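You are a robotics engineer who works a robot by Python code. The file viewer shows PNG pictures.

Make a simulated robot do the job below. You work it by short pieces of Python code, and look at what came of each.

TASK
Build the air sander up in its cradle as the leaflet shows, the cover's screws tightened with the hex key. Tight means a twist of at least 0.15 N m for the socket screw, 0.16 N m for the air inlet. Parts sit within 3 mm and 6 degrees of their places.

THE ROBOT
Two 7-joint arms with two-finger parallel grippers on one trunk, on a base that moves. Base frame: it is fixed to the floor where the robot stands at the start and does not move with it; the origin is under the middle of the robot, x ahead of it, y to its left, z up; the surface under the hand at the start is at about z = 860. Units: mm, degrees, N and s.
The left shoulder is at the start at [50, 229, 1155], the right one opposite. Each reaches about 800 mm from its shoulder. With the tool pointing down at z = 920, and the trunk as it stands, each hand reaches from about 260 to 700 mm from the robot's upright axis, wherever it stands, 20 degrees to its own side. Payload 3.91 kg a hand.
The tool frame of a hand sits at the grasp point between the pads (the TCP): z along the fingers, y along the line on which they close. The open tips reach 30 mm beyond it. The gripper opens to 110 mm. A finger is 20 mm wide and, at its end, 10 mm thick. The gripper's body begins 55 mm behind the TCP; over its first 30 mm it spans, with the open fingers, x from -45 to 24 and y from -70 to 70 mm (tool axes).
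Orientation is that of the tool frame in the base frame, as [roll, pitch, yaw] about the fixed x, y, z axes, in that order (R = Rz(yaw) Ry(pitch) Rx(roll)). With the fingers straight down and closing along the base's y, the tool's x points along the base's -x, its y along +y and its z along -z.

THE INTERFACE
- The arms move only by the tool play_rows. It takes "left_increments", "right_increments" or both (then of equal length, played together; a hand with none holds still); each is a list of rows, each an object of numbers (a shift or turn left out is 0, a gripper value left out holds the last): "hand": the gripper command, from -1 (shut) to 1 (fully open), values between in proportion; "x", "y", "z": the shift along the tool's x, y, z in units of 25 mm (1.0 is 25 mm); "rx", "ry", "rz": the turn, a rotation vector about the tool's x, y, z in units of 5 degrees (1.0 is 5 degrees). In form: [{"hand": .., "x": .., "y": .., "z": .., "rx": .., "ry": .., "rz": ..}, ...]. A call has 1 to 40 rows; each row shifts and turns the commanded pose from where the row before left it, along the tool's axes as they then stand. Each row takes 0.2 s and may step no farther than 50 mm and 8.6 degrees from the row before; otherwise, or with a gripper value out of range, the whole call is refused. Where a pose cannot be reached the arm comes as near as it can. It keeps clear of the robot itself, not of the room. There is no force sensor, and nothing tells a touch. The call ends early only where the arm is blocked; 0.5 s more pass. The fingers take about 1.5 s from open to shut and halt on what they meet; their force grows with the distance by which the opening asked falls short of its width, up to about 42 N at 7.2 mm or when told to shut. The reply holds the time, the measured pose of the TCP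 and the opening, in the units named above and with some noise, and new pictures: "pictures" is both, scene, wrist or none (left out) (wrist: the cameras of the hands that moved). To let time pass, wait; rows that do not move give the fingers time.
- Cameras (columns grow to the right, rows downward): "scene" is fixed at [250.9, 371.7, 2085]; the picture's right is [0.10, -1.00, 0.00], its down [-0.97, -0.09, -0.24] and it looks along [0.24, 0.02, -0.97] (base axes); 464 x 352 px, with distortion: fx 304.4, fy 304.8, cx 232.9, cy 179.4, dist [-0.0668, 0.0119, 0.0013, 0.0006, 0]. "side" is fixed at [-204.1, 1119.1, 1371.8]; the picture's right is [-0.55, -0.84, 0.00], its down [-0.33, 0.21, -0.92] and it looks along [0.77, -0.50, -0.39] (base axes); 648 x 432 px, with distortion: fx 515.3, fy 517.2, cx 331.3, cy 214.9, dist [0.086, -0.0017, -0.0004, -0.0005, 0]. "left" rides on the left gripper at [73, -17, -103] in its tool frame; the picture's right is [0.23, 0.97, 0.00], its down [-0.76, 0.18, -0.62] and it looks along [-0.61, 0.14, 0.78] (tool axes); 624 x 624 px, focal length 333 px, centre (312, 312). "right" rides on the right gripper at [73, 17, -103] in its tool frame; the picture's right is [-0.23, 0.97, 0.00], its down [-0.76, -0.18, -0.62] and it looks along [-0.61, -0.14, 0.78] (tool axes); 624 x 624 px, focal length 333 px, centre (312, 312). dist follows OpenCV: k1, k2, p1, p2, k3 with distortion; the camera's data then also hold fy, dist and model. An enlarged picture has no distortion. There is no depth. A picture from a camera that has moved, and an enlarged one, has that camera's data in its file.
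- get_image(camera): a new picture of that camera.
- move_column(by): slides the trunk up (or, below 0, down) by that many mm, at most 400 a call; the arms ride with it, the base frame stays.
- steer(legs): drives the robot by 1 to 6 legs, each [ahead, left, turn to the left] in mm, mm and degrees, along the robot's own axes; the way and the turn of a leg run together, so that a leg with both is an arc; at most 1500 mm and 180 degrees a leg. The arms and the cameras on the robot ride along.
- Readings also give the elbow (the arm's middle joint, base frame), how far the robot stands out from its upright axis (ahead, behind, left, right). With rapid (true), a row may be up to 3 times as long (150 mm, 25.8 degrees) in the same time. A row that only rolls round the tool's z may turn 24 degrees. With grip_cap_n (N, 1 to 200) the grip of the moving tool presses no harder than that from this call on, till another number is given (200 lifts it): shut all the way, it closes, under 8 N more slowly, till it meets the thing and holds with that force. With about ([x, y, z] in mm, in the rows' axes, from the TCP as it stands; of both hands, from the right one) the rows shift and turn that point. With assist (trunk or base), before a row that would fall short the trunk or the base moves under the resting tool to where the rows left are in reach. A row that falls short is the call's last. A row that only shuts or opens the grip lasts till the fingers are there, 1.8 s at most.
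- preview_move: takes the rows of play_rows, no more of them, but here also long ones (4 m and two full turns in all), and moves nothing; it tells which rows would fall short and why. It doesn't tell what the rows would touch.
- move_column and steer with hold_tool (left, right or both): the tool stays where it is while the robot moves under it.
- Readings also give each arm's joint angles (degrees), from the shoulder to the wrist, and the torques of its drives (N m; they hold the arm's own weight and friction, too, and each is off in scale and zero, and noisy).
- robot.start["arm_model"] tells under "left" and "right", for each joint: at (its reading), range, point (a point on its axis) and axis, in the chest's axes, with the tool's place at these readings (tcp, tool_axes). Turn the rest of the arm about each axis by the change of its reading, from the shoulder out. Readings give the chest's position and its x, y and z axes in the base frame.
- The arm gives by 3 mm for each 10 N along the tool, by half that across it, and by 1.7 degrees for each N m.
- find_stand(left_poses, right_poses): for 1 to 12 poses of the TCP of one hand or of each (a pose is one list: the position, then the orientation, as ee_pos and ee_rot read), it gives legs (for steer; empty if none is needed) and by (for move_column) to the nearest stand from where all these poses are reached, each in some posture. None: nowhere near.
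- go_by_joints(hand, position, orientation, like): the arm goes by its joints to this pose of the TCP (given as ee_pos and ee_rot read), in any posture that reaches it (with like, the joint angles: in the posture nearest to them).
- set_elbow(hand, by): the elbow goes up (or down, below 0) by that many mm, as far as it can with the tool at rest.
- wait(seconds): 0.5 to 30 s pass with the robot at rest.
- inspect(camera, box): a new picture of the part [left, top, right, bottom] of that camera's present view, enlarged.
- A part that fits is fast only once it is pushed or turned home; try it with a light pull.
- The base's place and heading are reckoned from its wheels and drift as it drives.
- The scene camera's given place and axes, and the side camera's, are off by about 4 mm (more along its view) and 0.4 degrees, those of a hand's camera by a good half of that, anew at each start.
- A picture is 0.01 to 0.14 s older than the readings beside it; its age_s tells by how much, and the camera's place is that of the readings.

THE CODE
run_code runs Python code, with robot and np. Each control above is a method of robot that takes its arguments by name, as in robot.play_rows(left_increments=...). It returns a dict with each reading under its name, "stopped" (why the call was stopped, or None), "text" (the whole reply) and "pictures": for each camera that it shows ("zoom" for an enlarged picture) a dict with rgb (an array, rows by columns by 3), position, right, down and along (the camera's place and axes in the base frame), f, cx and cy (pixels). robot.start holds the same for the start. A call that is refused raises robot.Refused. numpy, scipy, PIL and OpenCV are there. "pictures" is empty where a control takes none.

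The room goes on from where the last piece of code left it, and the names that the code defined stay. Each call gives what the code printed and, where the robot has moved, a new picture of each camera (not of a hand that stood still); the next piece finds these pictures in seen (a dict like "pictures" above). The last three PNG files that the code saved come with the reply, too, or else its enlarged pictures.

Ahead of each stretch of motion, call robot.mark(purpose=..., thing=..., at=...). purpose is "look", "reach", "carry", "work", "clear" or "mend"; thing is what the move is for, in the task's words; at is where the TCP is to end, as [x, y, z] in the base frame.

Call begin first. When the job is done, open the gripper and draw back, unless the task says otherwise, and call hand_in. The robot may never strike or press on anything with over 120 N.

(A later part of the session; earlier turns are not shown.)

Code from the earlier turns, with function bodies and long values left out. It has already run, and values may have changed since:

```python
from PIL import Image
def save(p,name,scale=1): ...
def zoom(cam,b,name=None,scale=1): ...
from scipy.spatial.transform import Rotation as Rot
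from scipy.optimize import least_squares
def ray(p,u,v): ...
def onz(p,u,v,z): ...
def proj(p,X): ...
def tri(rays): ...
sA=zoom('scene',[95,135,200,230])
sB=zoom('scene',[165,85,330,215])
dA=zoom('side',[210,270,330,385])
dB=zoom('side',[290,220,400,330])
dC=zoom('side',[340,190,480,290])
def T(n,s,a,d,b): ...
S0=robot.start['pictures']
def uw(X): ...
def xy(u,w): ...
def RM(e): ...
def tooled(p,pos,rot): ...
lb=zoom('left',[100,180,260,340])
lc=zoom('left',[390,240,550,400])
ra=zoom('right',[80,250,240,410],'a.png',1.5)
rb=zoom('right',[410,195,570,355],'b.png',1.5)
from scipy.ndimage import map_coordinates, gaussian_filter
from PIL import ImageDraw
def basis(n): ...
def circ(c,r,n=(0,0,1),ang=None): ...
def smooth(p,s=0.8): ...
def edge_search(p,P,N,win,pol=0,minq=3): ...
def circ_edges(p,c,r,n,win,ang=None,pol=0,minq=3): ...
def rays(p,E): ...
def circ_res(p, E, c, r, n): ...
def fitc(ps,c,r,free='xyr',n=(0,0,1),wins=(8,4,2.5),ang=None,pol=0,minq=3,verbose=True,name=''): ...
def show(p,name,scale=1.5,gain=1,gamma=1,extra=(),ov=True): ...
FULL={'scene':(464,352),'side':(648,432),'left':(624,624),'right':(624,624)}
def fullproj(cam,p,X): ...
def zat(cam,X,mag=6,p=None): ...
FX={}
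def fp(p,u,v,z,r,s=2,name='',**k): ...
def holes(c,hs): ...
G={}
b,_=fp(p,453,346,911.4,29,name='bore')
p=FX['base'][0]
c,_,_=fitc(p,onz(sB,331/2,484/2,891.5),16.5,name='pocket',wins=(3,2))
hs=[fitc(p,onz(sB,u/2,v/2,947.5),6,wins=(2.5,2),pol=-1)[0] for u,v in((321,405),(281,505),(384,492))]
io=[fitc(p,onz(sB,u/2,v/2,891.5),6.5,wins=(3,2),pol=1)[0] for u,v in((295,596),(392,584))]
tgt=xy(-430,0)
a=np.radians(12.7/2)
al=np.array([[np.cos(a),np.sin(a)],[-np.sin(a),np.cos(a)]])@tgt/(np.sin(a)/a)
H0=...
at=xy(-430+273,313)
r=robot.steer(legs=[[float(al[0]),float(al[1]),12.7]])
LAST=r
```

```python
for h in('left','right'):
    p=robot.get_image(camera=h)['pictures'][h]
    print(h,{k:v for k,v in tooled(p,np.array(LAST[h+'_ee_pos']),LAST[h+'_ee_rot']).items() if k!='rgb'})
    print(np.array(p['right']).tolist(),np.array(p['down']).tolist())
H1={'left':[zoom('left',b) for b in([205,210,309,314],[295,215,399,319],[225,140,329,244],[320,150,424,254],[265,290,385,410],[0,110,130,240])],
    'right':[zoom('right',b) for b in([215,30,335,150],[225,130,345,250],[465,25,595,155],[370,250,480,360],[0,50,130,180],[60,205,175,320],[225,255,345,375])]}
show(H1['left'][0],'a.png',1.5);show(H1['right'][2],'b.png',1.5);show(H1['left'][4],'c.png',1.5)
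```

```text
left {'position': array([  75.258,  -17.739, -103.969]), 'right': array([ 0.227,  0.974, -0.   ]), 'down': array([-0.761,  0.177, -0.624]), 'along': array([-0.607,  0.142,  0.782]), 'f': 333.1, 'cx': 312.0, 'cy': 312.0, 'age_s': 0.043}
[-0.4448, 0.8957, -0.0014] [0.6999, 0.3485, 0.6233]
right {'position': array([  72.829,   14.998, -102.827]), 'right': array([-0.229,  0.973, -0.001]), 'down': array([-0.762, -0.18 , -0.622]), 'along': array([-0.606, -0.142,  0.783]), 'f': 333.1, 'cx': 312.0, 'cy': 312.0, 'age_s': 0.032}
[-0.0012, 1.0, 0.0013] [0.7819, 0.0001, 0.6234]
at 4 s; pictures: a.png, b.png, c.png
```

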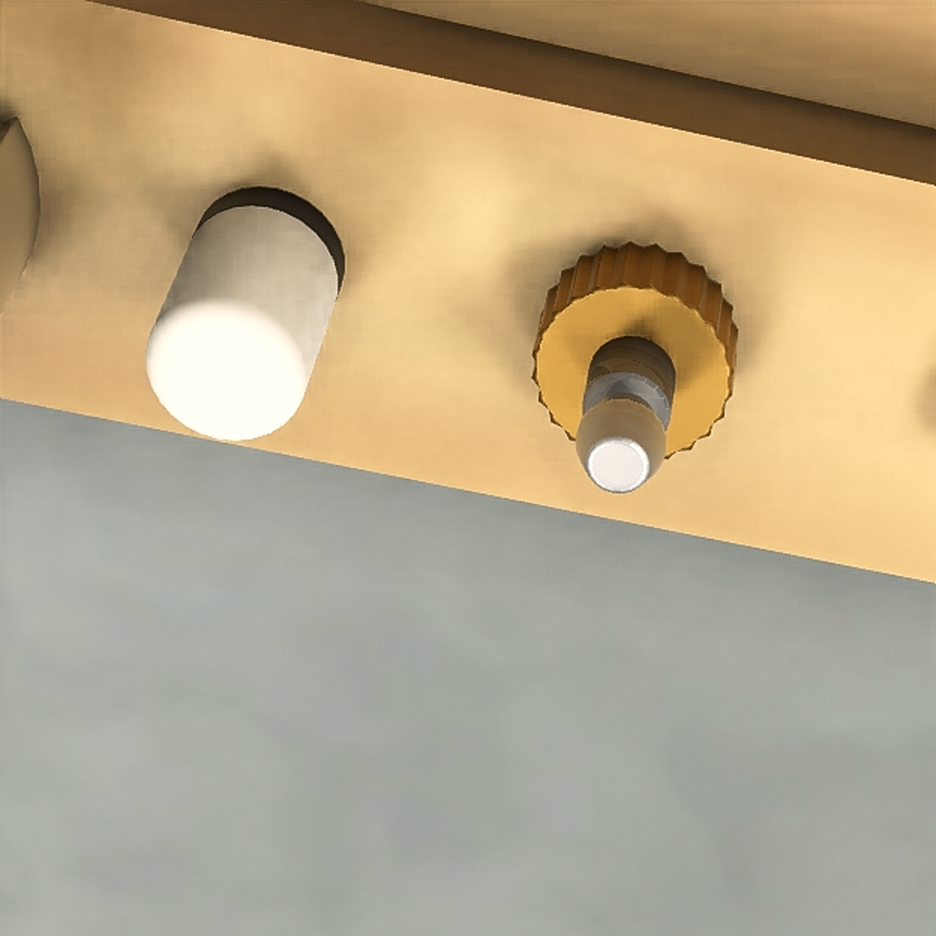

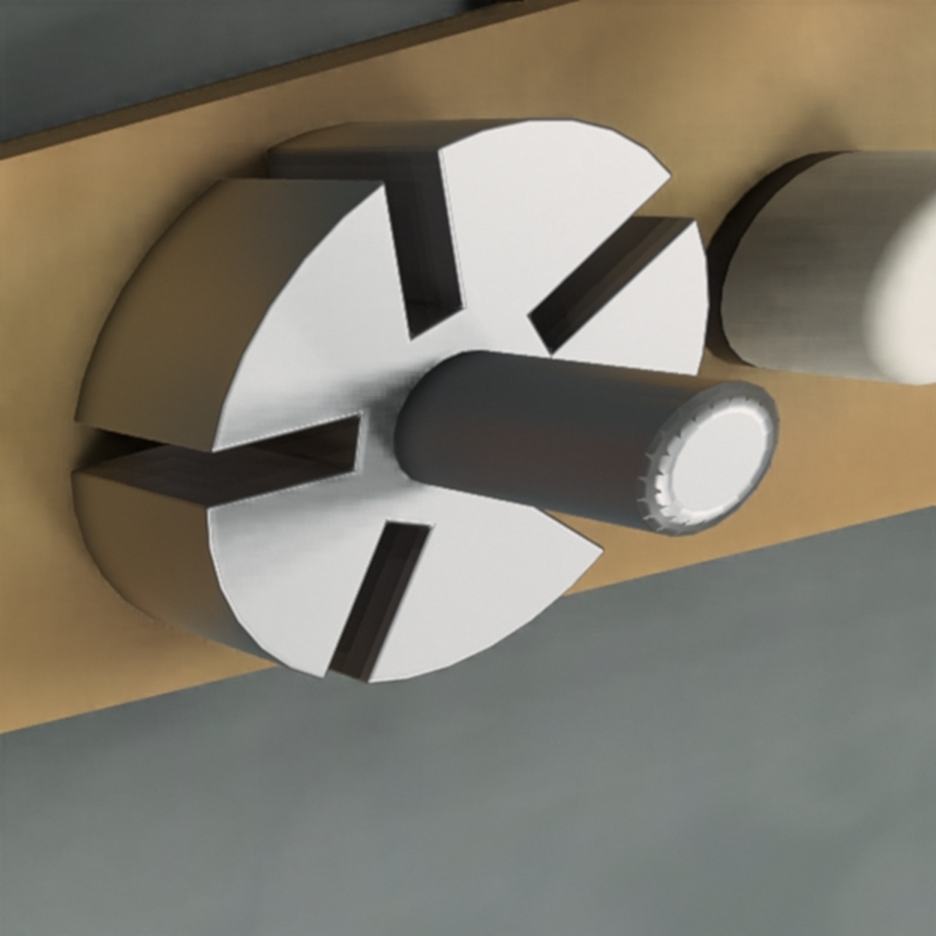

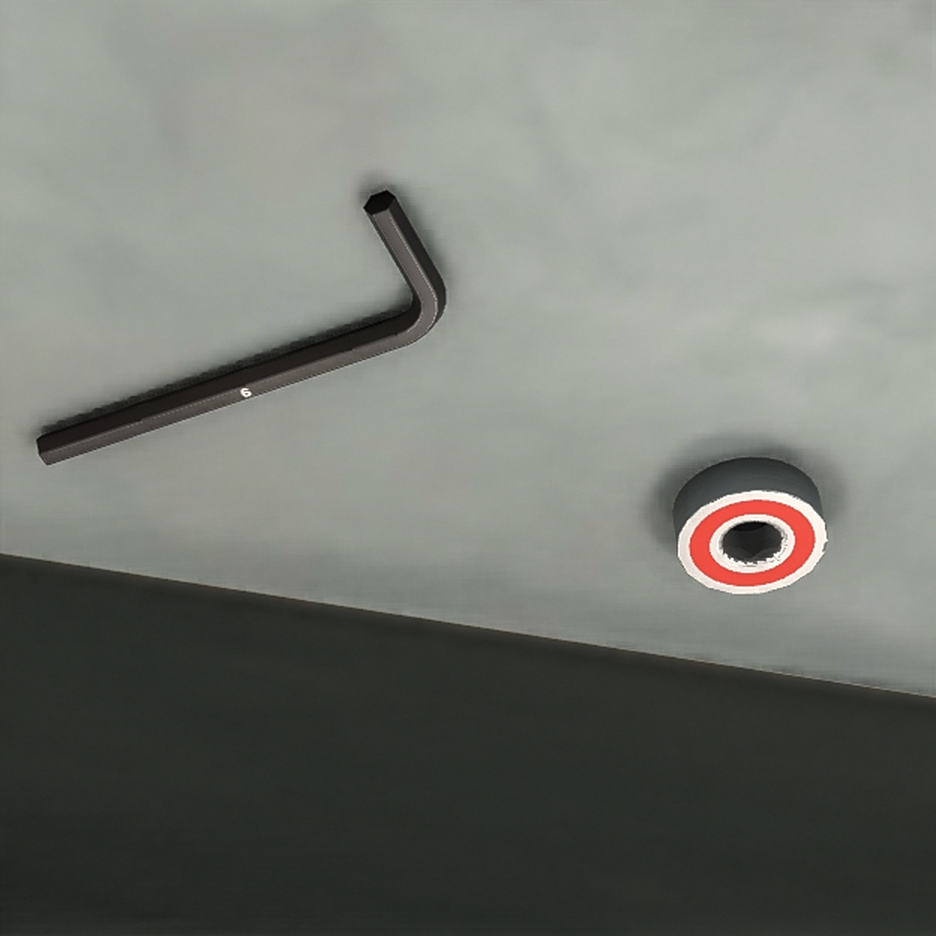

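```python
F={}  # name: centre (scene estimate), radius, polarity
F['b1c']=(G['brass1'][0],17.6,1);F['b2c']=(G['brass2'][0],17.5,1)
for i in range(3):
    F['b1h%d'%i]=(G['brass1'][1][i],7.6,1);F['b2h%d'%i]=(G['brass2'][1][i],7.5,1)
    F['blh%d'%i]=(G['blue'][1][i],7.4,0);F['cvh%d'%i]=(G['cover'][1][i],5.1,0);F['post%d'%i]=(G['base'][1][i],4.2,1)
F['bore']=(G['blue'][2],30,0);F['cvp']=(G['cover'][0],17.2,0);F['pocket']=(G['base'][0],17.3,0)
F['in']=(G['base'][2][0],7.3,0);F['out']=(G['base'][2][1],6.1,0);F['disc']=(G['disc'],75.5,0)
F['brg1']=(G['brg1'],13,1);F['brg2']=(G['brg2'],13,1)
for i,(u,v) in enumerate(((226,441),(310,431),(393,421))):
    c,r_,_=fitc(FX['rack2'][0],onz(sA,u/2,v/2,891),6.5,wins=(2.5,2),pol=-1,name='s%d'%i);F['s%d'%i]=(c,6.5,-1)
def grad(p):
    if '_g' not in p:
        im=smooth(p,1.2);p['_g']=(np.gradient(im,axis=1),np.gradient(im,axis=0))
    return p['_g']
def shift_search(p,cs,R=30,n=(0,0,1)):
    gx,gy=grad(p);H,W=gx.shape[:2];S=np.zeros((2*R+1,2*R+1));dy,dx=np.mgrid[-R:R+1,-R:R+1]
    for c,r in cs:
        ang=np.arange(0,360,10.);P=proj(p,circ(c,r,n,ang));Tn=proj(p,circ(c,r,n,ang+.5))-P
        N=np.stack([Tn[:,1],-Tn[:,0]],1);N/=np.linalg.norm(N,axis=1)[:,None]
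        for (x,y),(nx,ny) in zip(P,N):
            xi=np.clip(int(x)+dx,0,W-1);yi=np.clip(int(y)+dy,0,H-1)
            S+=np.sqrt(np.linalg.norm(gx[yi,xi]*nx+gy[yi,xi]*ny,axis=-1))
    j=np.unravel_index(S.argmax(),S.shape);return np.array([dx[j],dy[j]],float)
def inside(p,c,r,m=3):
    if (np.array(c)-p['position'])@p['along']<0: return False
    P=proj(p,circ(c,r));H,W=p['rgb'].shape[:2]
    return P[:,0].min()>m and P[:,1].min()>m and P[:,0].max()<W-m and P[:,1].max()<H-m
OBS=[]
def observe(p,cam,stand,names,R=30,FF=None,local=4):
    FF=FF or F
    names=[k for k in names if inside(p,*FF[k][:2],m=-10)]
    if not names: return
    sh=shift_search(p,[FF[k][:2] for k in names],R);p['ov']=[]
    for k in names:
        c,r,pol=FF[k];u=proj(p,c)+sh;c1=onz(p,*u,c[2])
        u=u+shift_search(p,[(c1,r)],local);c1=onz(p,*u,c[2])
        if not inside(p,c1,r): continue
        try: c2,r2,Es=fitc(p,c1,r,wins=(3,2),pol=pol,verbose=False,minq=1.5)
        except Exception as e: continue
        res=circ_res(p,Es[0],c2,r2,(0,0,1));q=np.sum(abs(res)<0.7)/120
        if q>0.6 and abs(r2-r)<0.9: OBS.append(dict(cam=cam,stand=stand,k=k,p=p,uv=proj(p,c2),r=r2,q=q))
        print('  %s %s d %s dia %.2f q %.2f'%(cam,k,(c2-c)[:2].round(1),2*r2,q))
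grp=dict(base=['pocket','in','out','post0','post1','post2'],brass1=['b1c','b1h0','b1h1','b1h2','brg1'],brass2=['b2c','b2h0','b2h1','b2h2'],cover=['cvp','cvh0','cvh1','cvh2'],blue=['bore','blh0','blh1','blh2'],disc=['disc'],rack2=['s0','s1','s2'],brg2=['brg2'])
import io as _io,contextlib
with contextlib.redirect_stdout(_io.StringIO()):
    for g,n in grp.items(): observe(FX[g][0],'scene',0,n,R=2,local=1)
for g,n in grp.items(): observe(FX[g][1],'side',0,n,R=35)
observe(H0['left'][0],'left',0,['pocket','in','out']);observe(H0['left'][1],'left',0,grp['brass2']);observe(H0['left'][2],'left',0,['s1','s2'])
observe(H0['right'][0],'right',0,grp['blue']);observe(H0['right'][1],'right',0,['b2c','b2h1','b2h2'])
print('stand 1')
observe(H1['left'][1],'left',1,grp['rack2'],R=60);observe(H1['left'][4],'left',1,['brg2'],R=60);observe(H1['left'][5],'left',1,['in'],R=60)
for i,n in((0,['in','out']),(1,['pocket','post0','post1','post2']),(3,grp['brass1']),(4,grp['brass2']),(5,grp['cover'])): observe(H1['right'][i],'right',1,n,R=60)
print(len(OBS))
```

```text
s0 c [441.55 867.6  891.  ] dia 12.49 n 120 med 0.07 in 1.00
s1 c [451.56 823.4  891.  ] dia 12.44 n 120 med 0.10 in 1.00
s2 c [461.51 779.26 891.  ] dia 12.48 n 120 med 0.10 in 1.00
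  side pocket d [-8.8 -1.4] dia 33.93 q 0.38
  side in d [-7.7 -3.8] dia 14.50 q 0.88
  side out d [-7.8 -3.6] dia 12.28 q 0.87
  side post0 d [-8.4 -2.6] dia 8.17 q 0.99
  side post1 d [-8.2 -2.9] dia 8.20 q 1.00
  side post2 d [-8.3 -2.5] dia 8.12 q 1.00
  side b1c d [-10.7  -3.6] dia 33.62 q 0.62
  side b1h0 d [-10.3  -3.7] dia 13.24 q 0.82
  side b1h1 d [-10.  -4.] dia 13.42 q 0.92
  side b1h2 d [-9.8 -3.6] dia 13.31 q 0.86
  side brg1 d [-10.4  -4.1] dia 26.77 q 1.00
  side b2c d [-8.  -2.8] dia 34.80 q 0.57
  side b2h0 d [-9.3 -1.6] dia 13.53 q 0.72
  side b2h1 d [-9. -2.] dia 13.47 q 0.77
  side b2h2 d [-7.9 -3.2] dia 15.00 q 0.42
  side cvp d [-9.3 -1.9] dia 34.00 q 0.58
  side cvh0 d [-10.7  -0.9] dia 8.18 q 0.99
  side cvh1 d [-9.2 -1.9] dia 10.08 q 0.58
  side cvh2 d [-10.1  -0.5] dia 8.12 q 0.98
  side bore d [-8.4 -1.5] dia 58.62 q 0.74
  side blh0 d [-8.4 -1.9] dia 12.73 q 0.92
  side blh1 d [-8.8 -1.5] dia 12.93 q 0.87
  side blh2 d [-9.2 -1.5] dia 12.77 q 0.87
  side disc d [-11.3  -2.2] dia 151.45 q 0.79
  side s0 d [-7.7 -5.2] dia 12.15 q 0.99
  side s1 d [-7.8 -5. ] dia 12.06 q 0.98
  side s2 d [-7.8 -4.9] dia 12.06 q 1.00
  side brg2 d [-9.1 -5.8] dia 26.84 q 1.00
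  left pocket d [-7.9 -9.1] dia 34.60 q 0.88
  left in d [-7.9 -9. ] dia 14.49 q 1.00
  left out d [-7.8 -8.8] dia 12.34 q 0.99
  left b2c d [-7.1 -9.5] dia 35.29 q 0.93
  left b2h0 d [-7.  -9.7] dia 15.46 q 0.87
  left b2h1 d [-7.3 -9.6] dia 15.50 q 1.00
  left b2h2 d [-4.9 -8.2] dia 14.40 q 0.05
  left s1 d [ -8.8 -12.7] dia 12.22 q 1.00
  left s2 d [ -8.7 -12. ] dia 12.33 q 1.00
  right bore d [-5.  -8.3] dia 59.32 q 0.71
  right blh0 d [-4.2 -8.9] dia 15.55 q 0.94
  right blh1 d [-4.5 -8.9] dia 15.59 q 1.00
  right blh2 d [-5.1 -8.3] dia 14.07 q 0.57
  right b2c d [-4.6 -8.4] dia 35.02 q 0.80
  right b2h1 d [-4.6 -8.7] dia 15.33 q 0.97
  right b2h2 d [-4.6 -8.6] dia 15.30 q 0.97
stand 1
  left s0 d [-10.6  -6. ] dia 12.43 q 0.99
  left s1 d [-10.2  -5.6] dia 12.42 q 0.99
  left s2 d [-9.7 -5.3] dia 12.43 q 1.00
  left brg2 d [-15.1  -5.4] dia 25.63 q 0.30
  left in d [-6.5 -5.7] dia 14.79 q 0.97
  right in d [-3.6 -1.8] dia 14.59 q 1.00
  right out d [-3.4 -1.4] dia 12.40 q 1.00
  right pocket d [-3.7 -1.2] dia 34.41 q 1.00
  right post0 d [-4.1 -0.8] dia 8.73 q 0.78
  right post1 d [-3.9 -1.4] dia 8.74 q 0.64
  right post2 d [-3.7 -0.7] dia 8.64 q 0.58
  right b1c d [-6.  -1.2] dia 35.22 q 1.00
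  right b1h0 d [-5.6 -0.8] dia 15.42 q 1.00
  right b1h1 d [-5.9 -1.2] dia 15.48 q 0.62
  right b1h2 d [-5.4 -1.1] dia 15.42 q 1.00
  right b2h0 d [-2.5 -0.2] dia 15.38 q 0.72
  right b2h1 d [-2.4 -0.6] dia 15.46 q 0.48
  right cvp d [-3.7  0.8] dia 34.09 q 0.93
  right cvh0 d [-4.1  0.6] dia 10.31 q 0.97
  right cvh1 d [-3.5  0.3] dia 10.35 q 0.97
  right cvh2 d [-3.1  0.8] dia 10.31 q 0.88
76
at 4 s; pictures: none, as the robot has not moved
```

```python
def nominal(h):
    s=-1 if h=='left' else 1
    az=np.radians(13.15);t=np.arcsin(0.6234)
    rad=np.array([np.cos(az),s*np.sin(az),0]);along=-rad*np.sin(t)+np.array([0,0,np.cos(t)]);down=-rad*np.cos(t)-np.array([0,0,np.sin(t)])
    right=np.cross(down,along)
    M=np.eye(4);M[:3,:3]=np.stack([right,down,along],1);M[:3,3]=rad*75+[0,0,-103];return M
MN={h:nominal(h) for h in('left','right')}
def P2T(p):
    M=np.eye(4);Rm=np.stack([p['right'],p['down'],p['along']],1);U,_,Vt=np.linalg.svd(Rm);M[:3,:3]=U@Vt;M[:3,3]=p['position'];return M
def D6(v):
    M=np.eye(4);M[:3,:3]=Rot.from_rotvec(np.radians(v[3:6])).as_matrix();M[:3,3]=v[:3];return M
inv=np.linalg.inv
def withT(p,M):
    q={k:v for k,v in p.items() if k!='ov'};q['position']=M[:3,3].copy();q['right'],q['down'],q['along']=M[:3,0].copy(),M[:3,1].copy(),M[:3,2].copy();return q
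for h in('left','right'):
    for p in(H0[h][0],H1[h][0]):
        Tt=P2T(p)@inv(MN[h]);print(h,Tt[:3,3],Rot.from_matrix(Tt[:3,:3]).as_euler('xyz',degrees=True))
FING={'left':[(lb,(470,179),(10,-55,30)),(lb,(475,426),(-10,-55,30)),(lc,(265,145),(10,55,30)),(lc,(159,345),(-10,55,30))],
      'right':[(ra,(638,123),(10,-55,30)),(ra,(740,311),(-10,-55,30)),(rb,(153,140),(10,55,30)),(rb,(153,372),(-10,55,30))]}
names=list(F);ni={k:i for i,k in enumerate(names)}
levels=[['b1c','b1h0','b1h1','b1h2'],['b2c','b2h0','b2h1','b2h2'],['bore','blh0','blh1','blh2'],['cvp','cvh0','cvh1','cvh2'],['pocket','in','out'],['post0','post1','post2'],['brg1','brg2'],['s0','s1','s2']]
def planar(v,piv=(500,400)):
    M=np.eye(4);M[:3,:3]=Rot.from_euler('z',v[2],degrees=True).as_matrix();piv=np.array([*piv,0.]);M[:3,3]=piv-M[:3,:3]@piv+[v[0],v[1],0];return M
def unpack(x):
    return dict(scene=x[0:6],side=x[6:12],left=x[12:18],right=x[18:24],st0=x[24:27],pts=x[27:].reshape(-1,3))
def camT(o,U):
    Tr=P2T(o['p'])@D6(U[o['cam']])
    if o['cam'] in('left','right') and o['stand']==0: Tr=planar(U['st0'])@Tr
    return Tr
def resid(x,det=False):
    U=unpack(x);R=[]
    for o in OBS:
        q=withT({k:o['p'][k] for k in('f','cx','cy')},camT(o,U));e=proj(q,U['pts'][ni[o['k']]])-o['uv']
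        sg=0.4 if o['cam']!='side' else 0.6
        if o['cam'] in('left','right'): sg=0.8
        if abs(o['r']-F[o['k']][1])>0.45 : sg*=4
        R+=list(e/sg)
        if det and np.linalg.norm(e)>1.2: print(o['cam'],o['stand'],o['k'],e.round(1))
    for h in('left','right'):
        for p,uv,X in FING[h]:
            e=proj(withT({k:p[k] for k in('f','cx','cy')},MN[h]@D6(U[h])),np.array(X)*[0.97,1,0.99])-np.array(uv)/1.5;R+=list(e/3)
            if det: print('finger',h,e.round(1))
        R+=list(U[h]/[2,2,2,.25,.25,.25])
    for c in('scene','side'): R+=list(U[c]/[7,7,9,.6,.6,.6])
    R+=list(U['st0']/[10,10,1])
    for L in levels:
        for k in L[1:]: R.append((U['pts'][ni[k]][2]-U['pts'][ni[L[0]]][2])/0.05)
    return np.array(R)
x0=np.concatenate([np.zeros(27),np.array([F[k][0] for k in names]).ravel()])
sol=least_squares(resid,x0,loss='soft_l1',max_nfev=40);U=unpack(sol.x);resid(sol.x,True)
for k in('scene','side','left','right','st0'): print(k,U[k])
for h in('left','right'): print((MN[h]@D6(U[h]))[:3,3])
for k in names: print(k,U['pts'][ni[k]].round(2))
```

```text
left [ 273.019  313.341 1151.386] [-179.989   -0.008  179.999]
left [ 337.733  712.429 1151.097] [-179.923    0.016 -166.742]
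right [ 415.605   18.7   1129.716] [-179.959   -0.076 -179.972]
right [ 544.4    458.126 1129.4  ] [ 179.926    0.017 -166.781]
side 0 b1c [ 0.5 -1.7]
side 0 b1h1 [ 0.1 -1.3]
side 0 bore [ 0.9 -1. ]
finger left [ 1.4 -0.6]
finger left [-0.1  0.3]
finger left [-0.7 -0.7]
finger left [-1.  -0.6]
finger right [-0.4 -1.7]
finger right [0.7 2. ]
finger right [ 0.2 -1.3]
finger right [0.3 2.5]
scene [-4.316  0.066  1.57  -0.315  0.23  -0.475]
side [ 3.834  5.384 -1.045  0.099 -0.364 -0.149]
left [ 0.115 -0.662  4.171  0.025  0.265  0.173]
right [ 0.365 -2.321  0.313  0.21   0.038 -0.11 ]
st0 [0.511 4.866 0.508]
[ 71.031 -16.477 -99.326]
[  74.528   17.787 -101.308]
b1c [737.66 605.26 860.92]
b2c [519.36 183.64 872.64]
b1h0 [780.54 591.09 860.92]
b2h0 [563.4  194.04 872.65]
blh0 [629.8  -89.49 908.26]
cvh0 [720.15 230.29 882.09]
post0 [606.29 451.74 943.88]
b1h1 [724.67 648.56 860.92]
b2h1 [485.75 213.8  872.64]
blh1 [552.14 -69.72 908.25]
cvh1 [642.25 250.29 882.09]
post1 [528.66 471.52 943.88]
b1h2 [709.79 569.79 860.92]
b2h2 [502.67 141.58 872.64]
blh2 [ 569.44 -141.37  908.25]
cvh2 [659.13 178.17 882.09]
post2 [545.44 399.46 943.88]
bore [589.21 -98.43 908.25]
cvp [675.82 220.22 882.09]
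pocket [562.04 441.31 888.12]
in [473.69 457.74 888.12]
out [490.22 387.34 888.12]
disc [870.17 401.31 857.08]
brg1 [839.56 636.1  866.01]
brg2 [601.1  937.73 866.  ]
s0 [431.84 864.67 887.49]
s1 [442.13 820.7  887.49]
s2 [452.44 776.75 887.49]
at 4 s; pictures: none, as the robot has not moved
```

```python
def Tz(x,y,a):
    M=np.eye(4);M[:3,:3]=Rot.from_euler('z',a,degrees=True).as_matrix();M[:2,3]=[x,y];return M
BW=Tz(562.04,441.31,13.2)   # table frame in the robot's frame
WB=inv(BW)
def ap(M,X): return np.asarray(X,float)@M[:3,:3].T+M[:3,3]
CAL={k:U[k].copy() for k in('scene','side','left','right')}
FIXT={c:WB@P2T(FX['base'][i])@D6(CAL[c]) for i,c in enumerate(('scene','side'))}
def cal(p,cam):
    return withT(p,FIXT[cam] if cam in FIXT else WB@P2T(p)@D6(CAL[cam]))
def cal0(p,cam): return withT(p,WB@planar(U['st0'])@P2T(p)@D6(CAL[cam]))
PW={k:ap(WB,U['pts'][ni[k]]) for k in names}
for k in names: print(k,PW[k].round(2))
def Z(cam,X,mag=6):
    p=cal(S0[cam] if cam in FIXT else robot.get_image(camera=cam)['pictures'][cam],cam)
    q=cal(zat(cam,X,mag,p),cam);q['cam']=cam;return q
def cyl(c,r,z0,z1): return [circ([c[0],c[1],z0],r),circ([c[0],c[1],z1],r)]
l0=cal(H1['left'][0],'left');db=cal(dB,'side');da=cal(dA,'side');r2=cal(H1['right'][2],'right');dc=cal(dC,'side')
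print('inlet top',tri([ray(l0,618/1.5,465/1.5),ray(db,296/1.6,382/1.6),ray(cal0(H0['left'][2],'left'),346,424)]))
print('sil top',tri([ray(l0,227/1.5,375/1.5),ray(db,426/1.6,323/1.6)]))
print('rotor top',tri([ray(r2,719/1.5,460/1.5),ray(db,559/1.6,95/1.6)]))
pk=cal(FX['rack'][1],'side')
show(pk,'a.png',1.8)
```

```text
b1c [208.41 119.51 860.92]
b2c [-100.39 -241.12  872.64]
b1h0 [246.93  95.93 860.92]
b2h0 [ -55.14 -241.04  872.65]
blh0 [ -55.24 -532.25  908.26]
cvh0 [ 105.74 -241.55  882.09]
post0 [ 45.46   0.05 943.88]
b1h1 [205.66 164.64 860.92]
b2h1 [-126.23 -204.08  872.64]
blh1 [-126.34 -495.27  908.25]
cvh1 [  34.47 -204.29  882.09]
post1 [-25.6   37.03 943.88]
b1h2 [173.18  91.34 860.92]
b2h2 [-126.24 -278.25  872.64]
blh2 [-125.85 -568.97  908.25]
cvh2 [  34.44 -278.36  882.09]
post2 [-25.72 -36.95 943.88]
bore [ -96.79 -531.68  908.25]
cvp [  60.28 -241.23  882.09]
pocket [ -0.     0.   888.12]
in [-82.26  36.17 888.12]
out [-82.25 -36.14 888.12]
disc [ 290.86 -109.31  857.08]
brg1 [314.67 126.28 866.01]
brg2 [151.38 474.38 866.  ]
s0 [-30.09 441.91 887.49]
s1 [-30.11 396.74 887.49]
s2 [-30.1  351.61 887.49]
inlet top (array([-30.011, 301.236, 915.757]), [np.float64(0.28371030085077853), np.float64(0.690431383311834), np.float64(0.5786517693375854)])
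sil top (array([-31.268, 252.06 , 915.293]), [np.float64(0.2772581570579955), np.float64(0.2772581570579528)])
rotor top (array([-29.773, 196.317, 966.614]), [np.float64(0.021731922983854967), np.float64(0.021731922983705798)])
at 4 s; pictures: a.png
```

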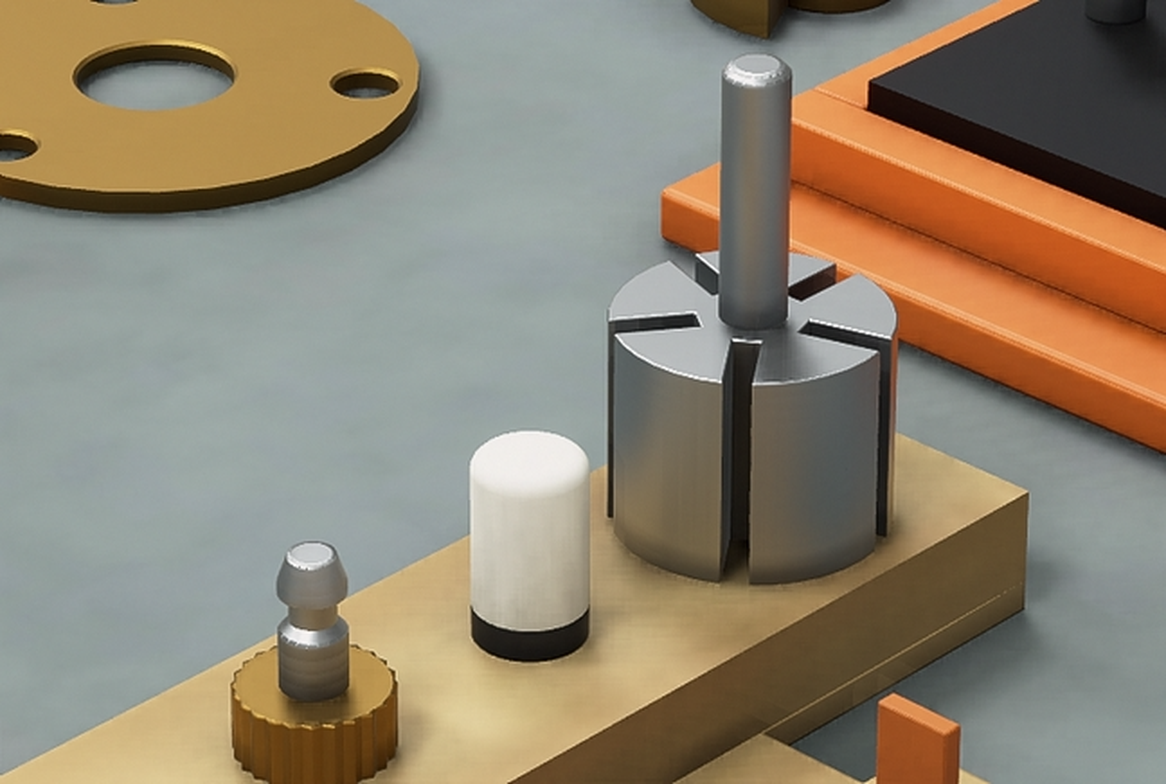

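```python
def resid2(x):
    U=unpack(x);P=U['pts'];d=lambda a,b:np.linalg.norm((P[ni[a]]-P[ni[b]])[:2])
    return np.concatenate([resid(x),[(d('s0','b2c')-np.hypot(70,680))/0.1,(d('s0','s2')-90)/0.1]])
sol=least_squares(resid2,sol.x,loss='soft_l1',max_nfev=40);U=unpack(sol.x);resid(sol.x,True)
for k in('scene','side','left','right','st0'): print(k,U[k])
P=U['pts'];c=(P[ni['in']]+P[ni['out']])/2;d=P[ni['s0']]-P[ni['b2c']]
ang=np.degrees(np.arctan2(d[1],d[0])-np.arctan2(680,70));print(ang)
BW=Tz(c[0]+82*np.cos(np.radians(ang)),c[1]+82*np.sin(np.radians(ang)),ang);WB=inv(BW)
CAL={k:U[k].copy() for k in('scene','side','left','right')}
FIXT={c:WB@P2T(FX['base'][i])@D6(CAL[c]) for i,c in enumerate(('scene','side'))}
PW={k:ap(WB,U['pts'][ni[k]]) for k in names}
for k in names: print(k,PW[k].round(2))
for h in('left','right'): print((MN[h]@D6(U[h]))[:3,3])
pk=cal(FX['rack'][1],'side')
def zon(p,u,v,xy_):
    o,d=ray(p,u,v);t=(np.array(xy_)-o[:2])@d[:2]/(d[:2]@d[:2]);X=o+t*d
    return X[2],np.cross(d[:2]/np.linalg.norm(d[:2]),X[:2]-np.array(xy_))
for n,u,v,c in(('rot top',756,64,(-30,195)),('rot body top L',608,315,(-30,195)),('rot body top R',897,315,(-30,195)),('shaft L',721,200,(-30,195)),('shaft R',790,200,(-30,195)),('sil L',471,630,(-30,250)),('sil R',589,630,(-30,250)),('sil top',529,455,(-30,250)),('knurl L',231,682,(-30,300)),('knurl R',398,682,(-30,300)),('inlet top',312,552,(-30,300))):
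    print(n,np.round(zon(pk,u/1.8,v/1.8,c),2))
a=tri([ray(pk,1028/1.8,492/1.8),ray(cal(sA,'scene'),759/2,433/2)]);print(a);print(zon(pk,1025/1.8,608/1.8,a[0][:2]))
lv=cal(H1['left'][2],'left');show(lv,'a.png',1.5)
show(cal(H1['left'][3],'left'),'b.png',1.5)
```

```text
side 0 b1c [ 0.5 -1.5]
left 1 in [-0.1  1.4]
finger left [ 1.9 -0.1]
finger left [0.7 0.8]
finger left [ 0.8 -1.2]
finger left [ 0.5 -0.8]
finger right [-0.3 -0.7]
finger right [0.6 3. ]
finger right [-1.9 -1.4]
finger right [-1.5  2.3]
scene [-3.851 -0.985  5.617 -0.398  0.175 -0.418]
side [ 3.095  4.007  1.785  0.06  -0.282 -0.187]
left [ 0.277 -0.713  4.263  0.01   0.159  0.216]
right [ 0.351 -1.866  0.111  0.386  0.065 -0.039]
st0 [0.529 6.769 0.54 ]
13.134216885173089
b1c [207.38 119.17 862.18]
b2c [ -99.98 -239.86  874.45]
b1h0 [245.65  95.68 862.18]
b2h0 [ -54.97 -239.74  874.45]
blh0 [ -55.04 -529.43  909.76]
cvh0 [ 105.11 -240.2   883.31]
post0 [ 45.32  -0.01 945.1 ]
b1h1 [204.67 164.13 862.18]
b2h1 [-125.71 -203.03  874.45]
blh1 [-125.69 -492.81  909.76]
cvh1 [  34.28 -203.33  883.31]
post1 [-25.41  36.78 945.1 ]
b1h2 [172.33  91.1  862.18]
b2h2 [-125.69 -276.88  874.45]
blh2 [-125.21 -566.02  909.76]
cvh2 [  34.24 -276.97  883.31]
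post2 [-25.57 -36.86 945.1 ]
bore [ -96.35 -528.94  909.76]
cvp [  59.95 -240.01  883.31]
pocket [ -0.11   0.04 889.72]
in [-82.03  36.01 889.72]
out [-81.97 -36.01 889.73]
disc [ 289.32 -108.56  858.49]
brg1 [313.18 125.92 867.2 ]
brg2 [150.69 472.58 867.2 ]
s0 [-29.97 440.15 888.76]
s1 [-29.99 395.16 888.76]
s2 [-29.99 350.17 888.76]
[ 71.051 -16.315 -99.222]
[  74.307   17.721 -101.75 ]
rot top [968.19   0.41]
rot body top L [920.41  25.03]
rot body top R [921.59 -24.51]
shaft L [942.54   5.94]
shaft R [942.81  -5.79]
sil L [881.93  10.01]
sil R [881.93  -9.79]
sil top [915.3    0.29]
knurl L [894.21  13.44]
knurl R [893.49 -13.43]
inlet top [917.74   0.06]
(array([-59.783, 154.993, 881.369]), [np.float64(0.12332659253532985), np.float64(0.1233265925354144)])
(np.float64(857.9255443226222), array(-0.181))
at 4 s; pictures: a.png, b.png
```

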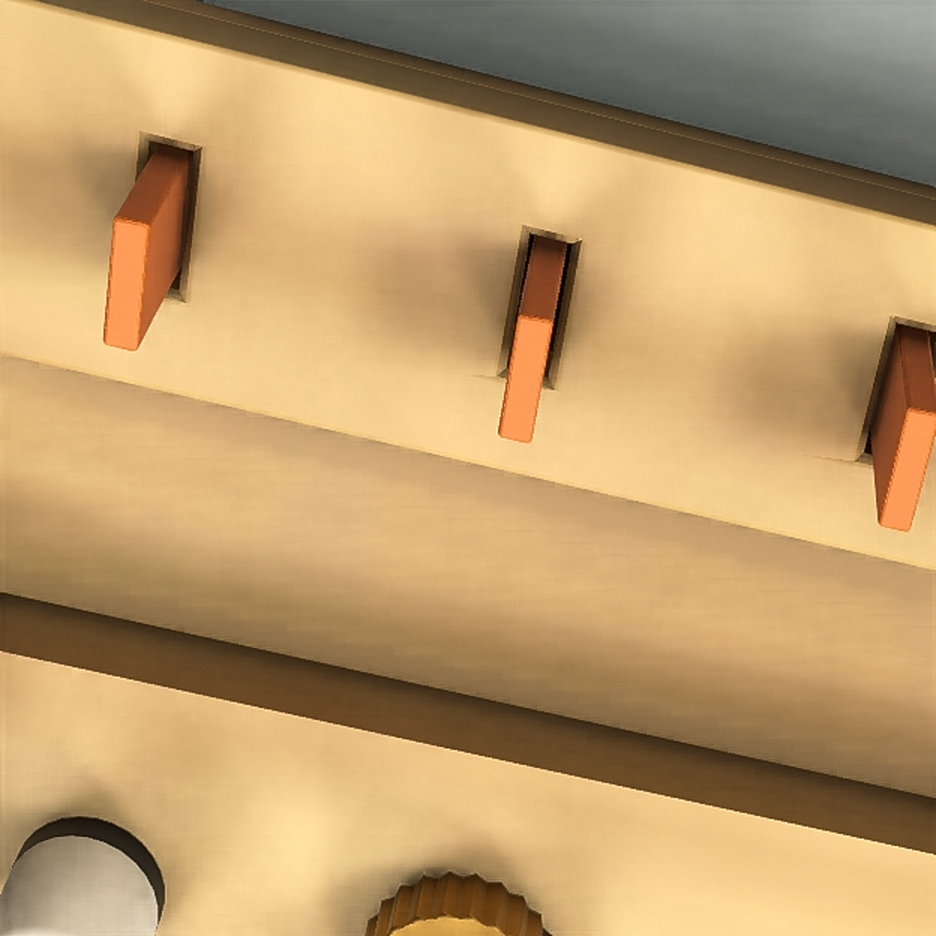

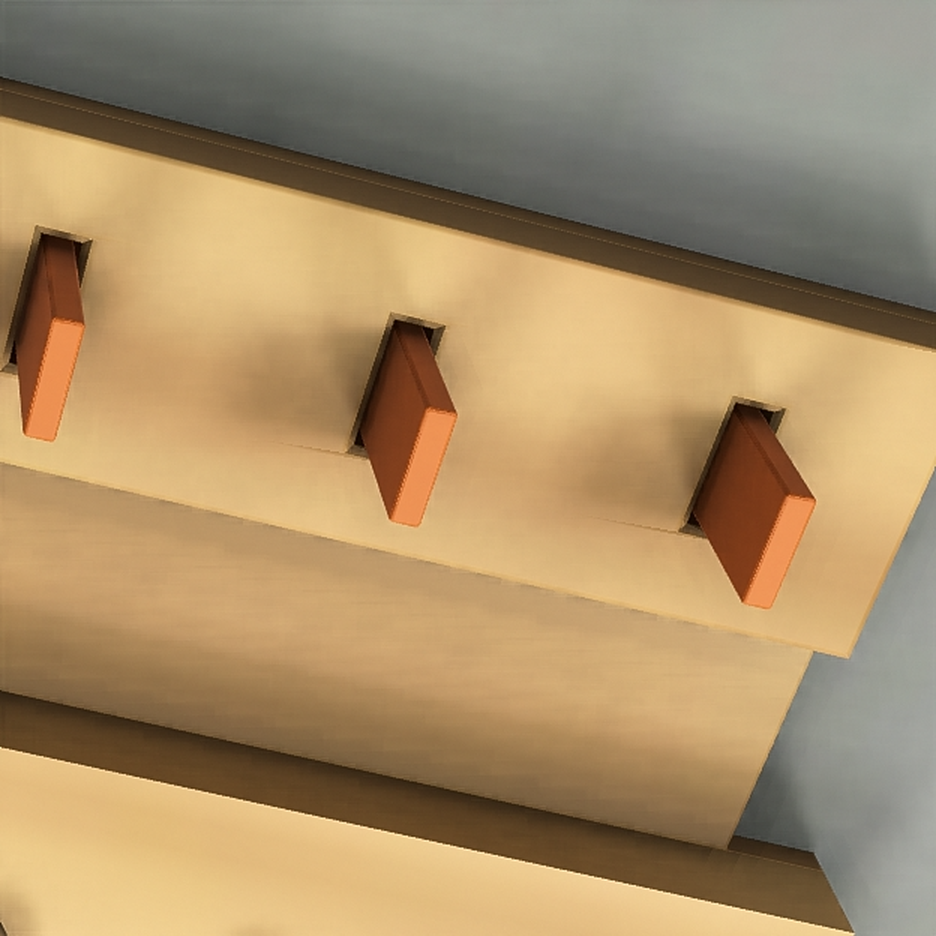

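```python
FLIP=np.diag([-1.,1,-1])
def S2T(s):
    M=np.eye(4);M[:3,:3]=Rot.from_euler('ZYX',s[3:6],degrees=True).as_matrix()@FLIP;M[:3,3]=s[:3];return M
def T2S(M,ref=None):
    e=Rot.from_matrix(M[:3,:3]@FLIP).as_euler('ZYX',degrees=True)
    if ref is not None: e[0]+=360*np.round((ref[3]-e[0])/360)
    return np.concatenate([M[:3,3],e])
def toolT(p,h): return WB@P2T(p)@inv(MN[h])
def ACT(h):
    return T2S(toolT(robot.get_image(camera=h)['pictures'][h],h),CMD.get(h))
CMD={}
for h in('left','right'): CMD[h]=ACT(h);print(h,CMD[h])
def K(pos=None,psi=None,pitch=None,roll=None,w=None,v=200,om=40,d=None,hold=0,z=None):
    return dict(pos=pos,psi=psi,pitch=pitch,roll=roll,w=w,v=v,om=om,d=d,hold=hold,z=z)
def traj(s0,keys,sm=0.3):
    dt=0.01;S=[np.array(s0,float)];Wd=[None];cur=S[0].copy();w=None
    for k in keys:
        n=cur.copy()
        if k['pos'] is not None: n[:3]=k['pos']
        if k['z'] is not None: n[2]=k['z']
        if k['d'] is not None: n[:len(k['d'])]+=k['d']
        for i,a in enumerate(('psi','pitch','roll')):
            if k[a] is not None: n[3+i]=k[a]
        if k['w'] is not None: w=k['w']
        t=max(np.linalg.norm(n[:3]-cur[:3])/k['v'],np.linalg.norm(n[3:]-cur[3:])/k['om'],k['hold'],dt);m=int(np.ceil(t/dt))
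        for i in range(1,m+1): S.append(cur+(n-cur)*i/m);Wd.append(w)
        cur=n
    S=np.array(S);m=int(sm/dt)
    if m>1:
        Sp=np.concatenate([np.repeat(S[:1],m-1,0),S,np.repeat(S[-1:],m-1,0)]);S=np.stack([np.convolve(Sp[:,i],np.ones(m)/m,'valid') for i in range(6)],1)
        Wd=Wd+[Wd[-1]]*(m-1)
    nr=int(np.ceil((len(S)-1)*dt/0.2-1e-6));ts=np.linspace(0,len(S)-1,nr+1)[1:]
    P=np.stack([np.interp(ts,np.arange(len(S)),S[:,i]) for i in range(6)],1);P[-1]=cur
    return P,[Wd[int(t)] for t in ts]
def torows(s0,P,Wd):
    rows=[];A=S2T(s0)
    for s,w in zip(P,Wd):
        B=S2T(s);D=inv(A)@B;rv=Rot.from_matrix(D[:3,:3]).as_rotvec(degrees=True)/5;t=D[:3,3]/25
        row={k:float(x) for k,x in zip(('x','y','z','rx','ry','rz'),(*t,*rv)) if abs(x)>1e-7}
        if w is not None: row['hand']=float(np.clip(w/55-1,-1,1))
        if not row: row={'x':0.0}
        rows.append(row);A=B
    return rows
def build(L,R,sm=0.3):
    tr={h:traj(CMD[h],k,sm) for h,k in(('left',L),('right',R)) if k}
    n=max(len(t[0]) for t in tr.values())
    for h,(P,Wd) in list(tr.items()):
        tr[h]=(np.concatenate([P,np.repeat(P[-1:],n-len(P),0)]),Wd+[Wd[-1]]*(n-len(P)))
    return tr,n
def pv(L=None,R=None):
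    tr,n=build(L,R);step=int(np.ceil(n/40));ix=list(range(n-1,-1,-step))[::-1]
    r=robot.preview_move(**{h+'_increments':torows(CMD[h],P[ix],[None]*len(ix)) for h,(P,Wd) in tr.items()});print(n,'rows:',r['text']);return r
LOG=[]
def report(r,hs):
    for h in hs:
        a=ACT(h);print('%s t=%.1f act %s err %s w %.1f'%(h,r['time'],a.round(2),(a-CMD[h]).round(2),r[h+'_width']));print('    q',r[h+'_joint angles'],'tq',r[h+'_joint torques'],'chest z',r['chest position'][2])
        LOG.append((h,CMD[h].copy(),a,r[h+'_joint angles'],r[h+'_joint torques']))
def play(tr,n,quiet=False,**kw):
    global LAST
    for i in range(0,n,40):
        r=robot.play_rows(**{h+'_increments':torows(CMD[h],P[i:i+40],Wd[i:i+40]) for h,(P,Wd) in tr.items()},**kw);LAST=r
        for h,(P,Wd) in tr.items(): CMD[h]=P[i:i+40][-1].copy()
        if r['stopped']:
            print('STOPPED',r['stopped']);print(r['text']);report(r,tr);raise RuntimeError('stopped')
    if not quiet: report(r,tr)
    return r
def mv(L=None,R=None,sm=0.3,quiet=False,**kw):
    tr,n=build(L,R,sm);return play(tr,n,quiet,**kw)
def grip(h,w,cap=None,quiet=False):
    global LAST
    kw={} if cap is None else dict(grip_cap_n=cap)
    r=robot.play_rows(**{h+'_increments':[{'hand':float(np.clip(w/55-1,-1,1))}]},**kw);LAST=r
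    if r['stopped']: print(r['text'])
    if not quiet: report(r,[h])
    return r
def mark(purpose,thing,X): robot.mark(purpose=purpose,thing=thing,at=[float(round(x,1)) for x in ap(BW,X[:3])])
pv(L=[K((-30,300,960),psi=90,pitch=0,roll=0),K((-82,36,960),psi=180),K(psi=270),K(psi=-40)],R=[K((-100,-330,1060),psi=0,pitch=0,roll=0)])
```

```text
left [-155.819  314.352 1151.097    0.124   -0.016   -0.077]
right [ -12.345   19.741 1129.4      0.085   -0.017    0.074]
74 rows: left hand would fall short: row 11, 12, 13, 14, 15, 16, 17, 18, 19, 20, 21, 22, 23, 24, 25, 26, 27, 28, 29, 30, 31, 32, 33, 34, 35, 36, 37 (row 11: joint 1, 2 at its end (1 is at the shoulder); short by 44.0 mm and 14.0 degrees; another posture of the arm reaches the last pose; with assist the robot looks for a place from which the rows are in reach)
at 4 s; pictures: scene, side
```

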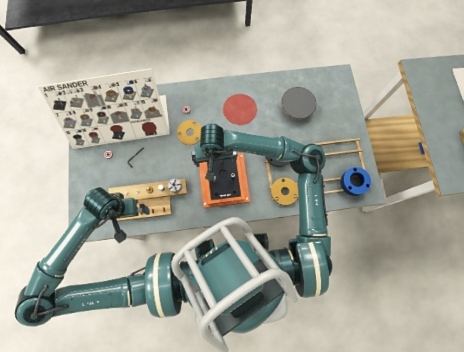

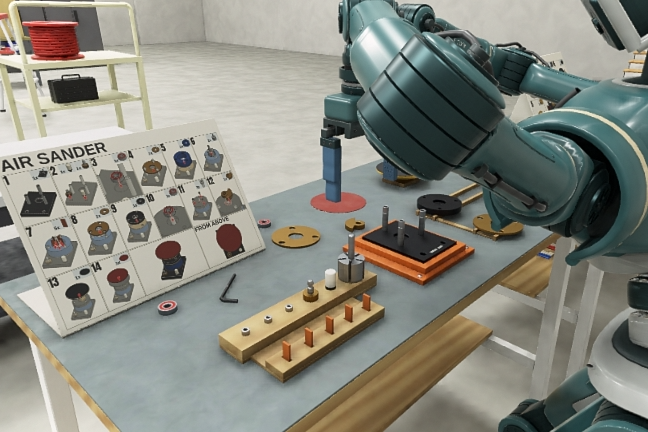

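```python
AM=robot.start['arm_model']
def fk(h,q,pts=False):
    m=AM[h];M=np.eye(4);Ps=[]
    for i in range(7):
        a=np.array(m['axis'][i]);a=a/np.linalg.norm(a);p=np.array(m['point'][i]);Ps.append(ap(M,p))
        E=np.eye(4);E[:3,:3]=Rot.from_rotvec(a*np.radians(q[i]-m['at'][i])).as_matrix();E[:3,3]=p-E[:3,:3]@p;M=M@E
    T0=np.eye(4);T0[:3,:3]=np.array(m['tool_axes']).T;T0[:3,3]=m['tcp']
    return (M@T0,np.array(Ps)) if pts else M@T0
def chestW(r=None):
    r=r or LAST;M=np.eye(4);M[:3,:3]=np.array(r['chest axes']).T;M[:3,3]=r['chest position'];return WB@M
def ik(h,s,q0,ez=None,Cw=None):
    Cw=chestW() if Cw is None else Cw;Tg=inv(Cw)@S2T(s);rg=np.array(AM[h]['range'])
    def f(q):
        M,Ps=fk(h,q,True);e=list(M[:3,3]-Tg[:3,3])+list(3*Rot.from_matrix(M[:3,:3].T@Tg[:3,:3]).as_rotvec(degrees=True))
        if ez is not None: e.append(0.05*(Ps[3][2]+Cw[2,3]-ez))
        return np.concatenate([e,0.002*(q-q0)])
    so=least_squares(f,np.clip(q0,rg[:,0]+.1,rg[:,1]-.1),bounds=(rg[:,0],rg[:,1]),max_nfev=60)
    return so.x,np.linalg.norm(so.fun[:6]),ap(Cw,fk(h,so.x,True)[1][3])
print(chestW()[:3,3])
q0=np.array([100,40,70,100,-80,90,0.])
for ez in(1100,1200,1280):
    for s in([-30,300,960,90,0,0],[-82,36,920,90,0,0],[0,0,1000,90,0,0],[-115,430,920,0,0,0],[150,472,890,0,0,0],[190,150,888,90,0,0]):
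        q,e,el=ik('left',np.array(s,float),q0,ez);print(ez,s,q.round(0),round(e,1),el.round(0))
```

```text
[-428.512   -0.857 1155.2  ]
1100 [-30, 300, 960, 90, 0, 0] [ 64.  65. -60. 116. -97. 100. -43.] 0.0 [-246.  503. 1100.]
1100 [-82, 36, 920, 90, 0, 0] [  79.   24.  -88.  116. -100.   93.    2.] 0.0 [ -93.  336. 1100.]
1100 [0, 0, 1000, 90, 0, 0] [  78.   12.  -70.   94. -101.  108.  -12.] 0.0 [ -77.  276. 1100.]
1100 [-115, 430, 920, 0, 0, 0] [ 79. -22.  89. 121. 100.  93.  81.] 0.0 [ -89.  131. 1100.]
1100 [150, 472, 890, 0, 0, 0] [ 79.   5.  83.  40. 103.  87. 135.] 0.0 [ -77.  276. 1100.]
1100 [190, 150, 888, 90, 0, 0] [  79.   14.  -81.   45. -102.   87.  -60.] 0.0 [ -78.  283. 1100.]
1200 [-30, 300, 960, 90, 0, 0] [ 112.   66. -117.  116.  -85.   80.  -42.] 0.0 [-244.  505. 1200.]
1200 [-82, 36, 920, 90, 0, 0] [ 100.   21. -109.  116.  -88.   72.    3.] 0.0 [ -87.  323. 1200.]
1200 [0, 0, 1000, 90, 0, 0] [ 99.  15. -94.  94. -82.  88. -11.] 0.0 [ -78.  290. 1200.]
1200 [-115, 430, 920, 0, 0, 0] [100. -19. 108. 121.  90.  72.  80.] 0.0 [ -83.  145. 1200.]
1200 [150, 472, 890, 0, 0, 0] [100.  15. 147.  40.  33.  65. 144.] 0.1 [ -83.  317. 1190.]
1200 [190, 150, 888, 90, 0, 0] [ 101.    4. -147.   45.  -37.   64.  -68.] 0.0 [ -71.  240. 1196.]
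1280 [-30, 300, 960, 90, 0, 0] [ 135.   56. -147.  116.  -75.   65.  -45.] 0.0 [-238.  479. 1272.]
1280 [-82, 36, 920, 90, 0, 0] [ 116.   13. -125.  116.  -76.   55.    0.] 0.0 [-100.  283. 1280.]
1280 [0, 0, 1000, 90, 0, 0] [ 115.   11. -114.   94.  -65.   71.  -16.] 0.0 [ -98.  270. 1280.]
1280 [-115, 430, 920, 0, 0, 0] [116. -12. 123. 121.  79.  55.  82.] 0.0 [ -98.  183. 1280.]
1280 [150, 472, 890, 0, 0, 0] [100.  14. 147.  40.  33.  65. 144.] 0.5 [ -83.  317. 1191.]
1280 [190, 150, 888, 90, 0, 0] [ 101.    4. -147.   45.  -38.   64.  -68.] 0.4 [ -71.  240. 1197.]
at 4 s; pictures: none, as the robot has not moved
```

```python
qa=np.array(LAST['left_joint angles'])
s1=np.array([-30,300,1000,90,0,0.])
qb,e,el=ik('left',s1,np.array([105,66,-110,116,-88,85,-42.]),1200);print(qb,e,el)
Cw=chestW()
for t in np.linspace(0,1,9):
    M,Ps=fk('left',qa+(qb-qa)*t,True);print(T2S(Cw@M).round(0),ap(Cw,Ps[3]).round(0))
```

```text
[ 111.431   66.975 -108.63   115.834  -82.057   87.524  -42.81 ] 1.0470988249221248e-05 [-248.215  506.414 1200.184]
[-155.  314. 1152.    0.    0.   -0.] [-380.  507. 1293.]
[-147.  340. 1134.   18.    0.   -6.] [-397.  521. 1257.]
[-135.  354. 1110.   33.    4.  -11.] [-399.  531. 1220.]
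[-120.  353. 1084.   45.    9.  -13.] [-388.  537. 1187.]
[-101.  342. 1058.   55.   14.  -12.] [-364.  538. 1163.]
[ -82.  323. 1037.   64.   16.   -8.] [-334.  536. 1152.]
[ -63.  306. 1019.   72.   14.   -4.] [-301.  529. 1154.]
[ -46.  295. 1006.   81.    9.   -0.] [-271.  519. 1171.]
[ -30.  300. 1000.   90.   -0.   -0.] [-248.  506. 1200.]
at 4 s; pictures: none, as the robot has not moved
```

```python
def gbj(h,s,like):
    global LAST
    M=BW@S2T(s);r=robot.go_by_joints(hand=h,position=[float(x) for x in M[:3,3]],orientation=[float(x) for x in Rot.from_matrix(M[:3,:3]).as_euler('xyz',degrees=True)],like=[float(x) for x in like])
    LAST=r;CMD[h]=np.array(s,float);print(r['stopped']);report(r,[h]);return r
mark('reach','air inlet',[-30,300,1000])
r=gbj('left',s1,qb)
pv(L=[K((-30,300,915)),K(z=960),K((-82,36,1000),psi=180),K(z=930),K(psi=250),K(psi=-70)],R=[K((-100,-330,1060),psi=0,pitch=0,roll=0)])
```

```text
None
left t=7.7 act [ -31.65  300.05 1000.14   90.     -0.03   -0.02] err [-1.65  0.05  0.14  0.   -0.03 -0.02] w 110.2
    q [109.3, 67.3, -105.3, 116.2, -82.4, 89.0, -42.2] tq [8.87, -2.33, 6.34, -1.33, -0.02, -0.06, -0.1] chest z 1152.9
67 rows: every row is in reach
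at 8 s; pictures: scene, left, side
```

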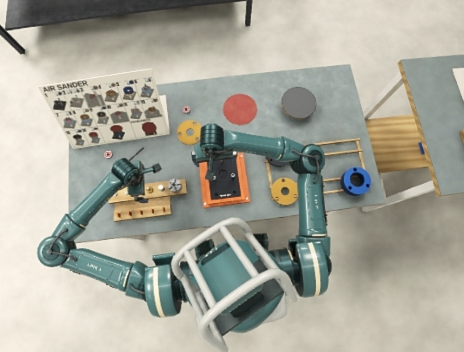

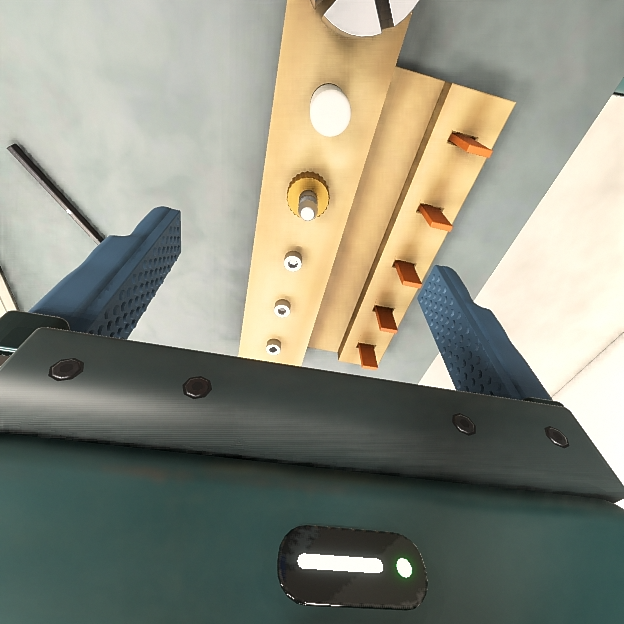

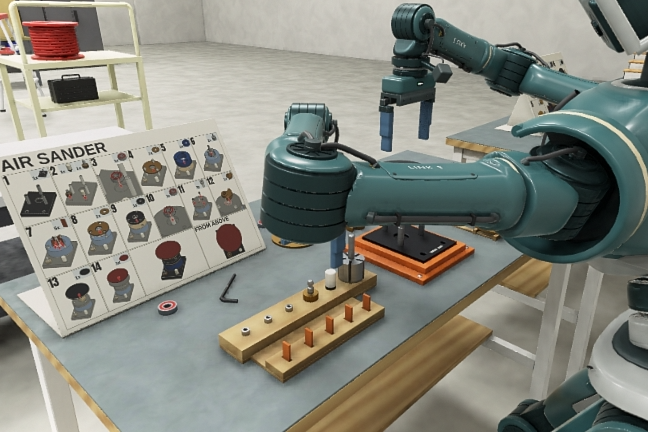

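```python
ZT=858.0
VIEWS=[]
def meas(cam,c,r,pol=0,free='xyr',R=25,name='',ang=None,p=None,wins=(4,2.5),mag=6,minq=2):
    c=np.array(c,float)
    if p is None: p=Z(cam,c,mag)
    c1=onz(p,*(proj(p,c)+shift_search(p,[(c,r)],R)),c[2]) if R else c
    c2,r2,Es=fitc(p,c1,r,free=free,wins=wins,pol=pol,ang=ang,verbose=False,minq=minq)
    res=circ_res(p,Es[0],c2,r2,(0,0,1))
    print('%s %s c %s d %s dia %.2f n %d med %.2f'%(cam,name,c2.round(2),(c2-c).round(2),2*r2,len(res),np.median(abs(res))))
    return c2,r2,p
for k,w in(('s0',440),('s1',395),('s2',350)):
    c,r_,p=meas('left',(-30,w,888.8),6.2,pol=-1,name=k,R=40);VIEWS.append(dict(cam='left',k=k,uv=proj(p,c),p=p,Traw=P2T(p)@inv(D6(CAL['left']))))
show(p,'b.png',1.2)
c,r_,p=meas('left',(-30,300,917.7),3.2,pol=-1,name='inlet top',R=40)
show(p,'a.png',1.5,extra=cyl(c,13.45,881.4,893.7))
print(ACT('right')-CMD['right'])
```

```text
left s0 c [-30.39 441.94 888.8 ] d [-0.39  1.94  0.  ] dia 12.44 n 120 med 0.30
left s1 c [-30.48 396.95 888.8 ] d [-0.48  1.95  0.  ] dia 12.45 n 120 med 0.28
left s2 c [-30.55 351.94 888.8 ] d [-0.55  1.94  0.  ] dia 12.43 n 120 med 0.27
left inlet top c [-30.69 301.86 917.7 ] d [-0.69  1.86  0.  ] dia 6.77 n 104 med 0.22
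[ 0.03   0.505  0.411  0.023 -0.004 -0.019]
at 8 s; pictures: b.png, a.png
```

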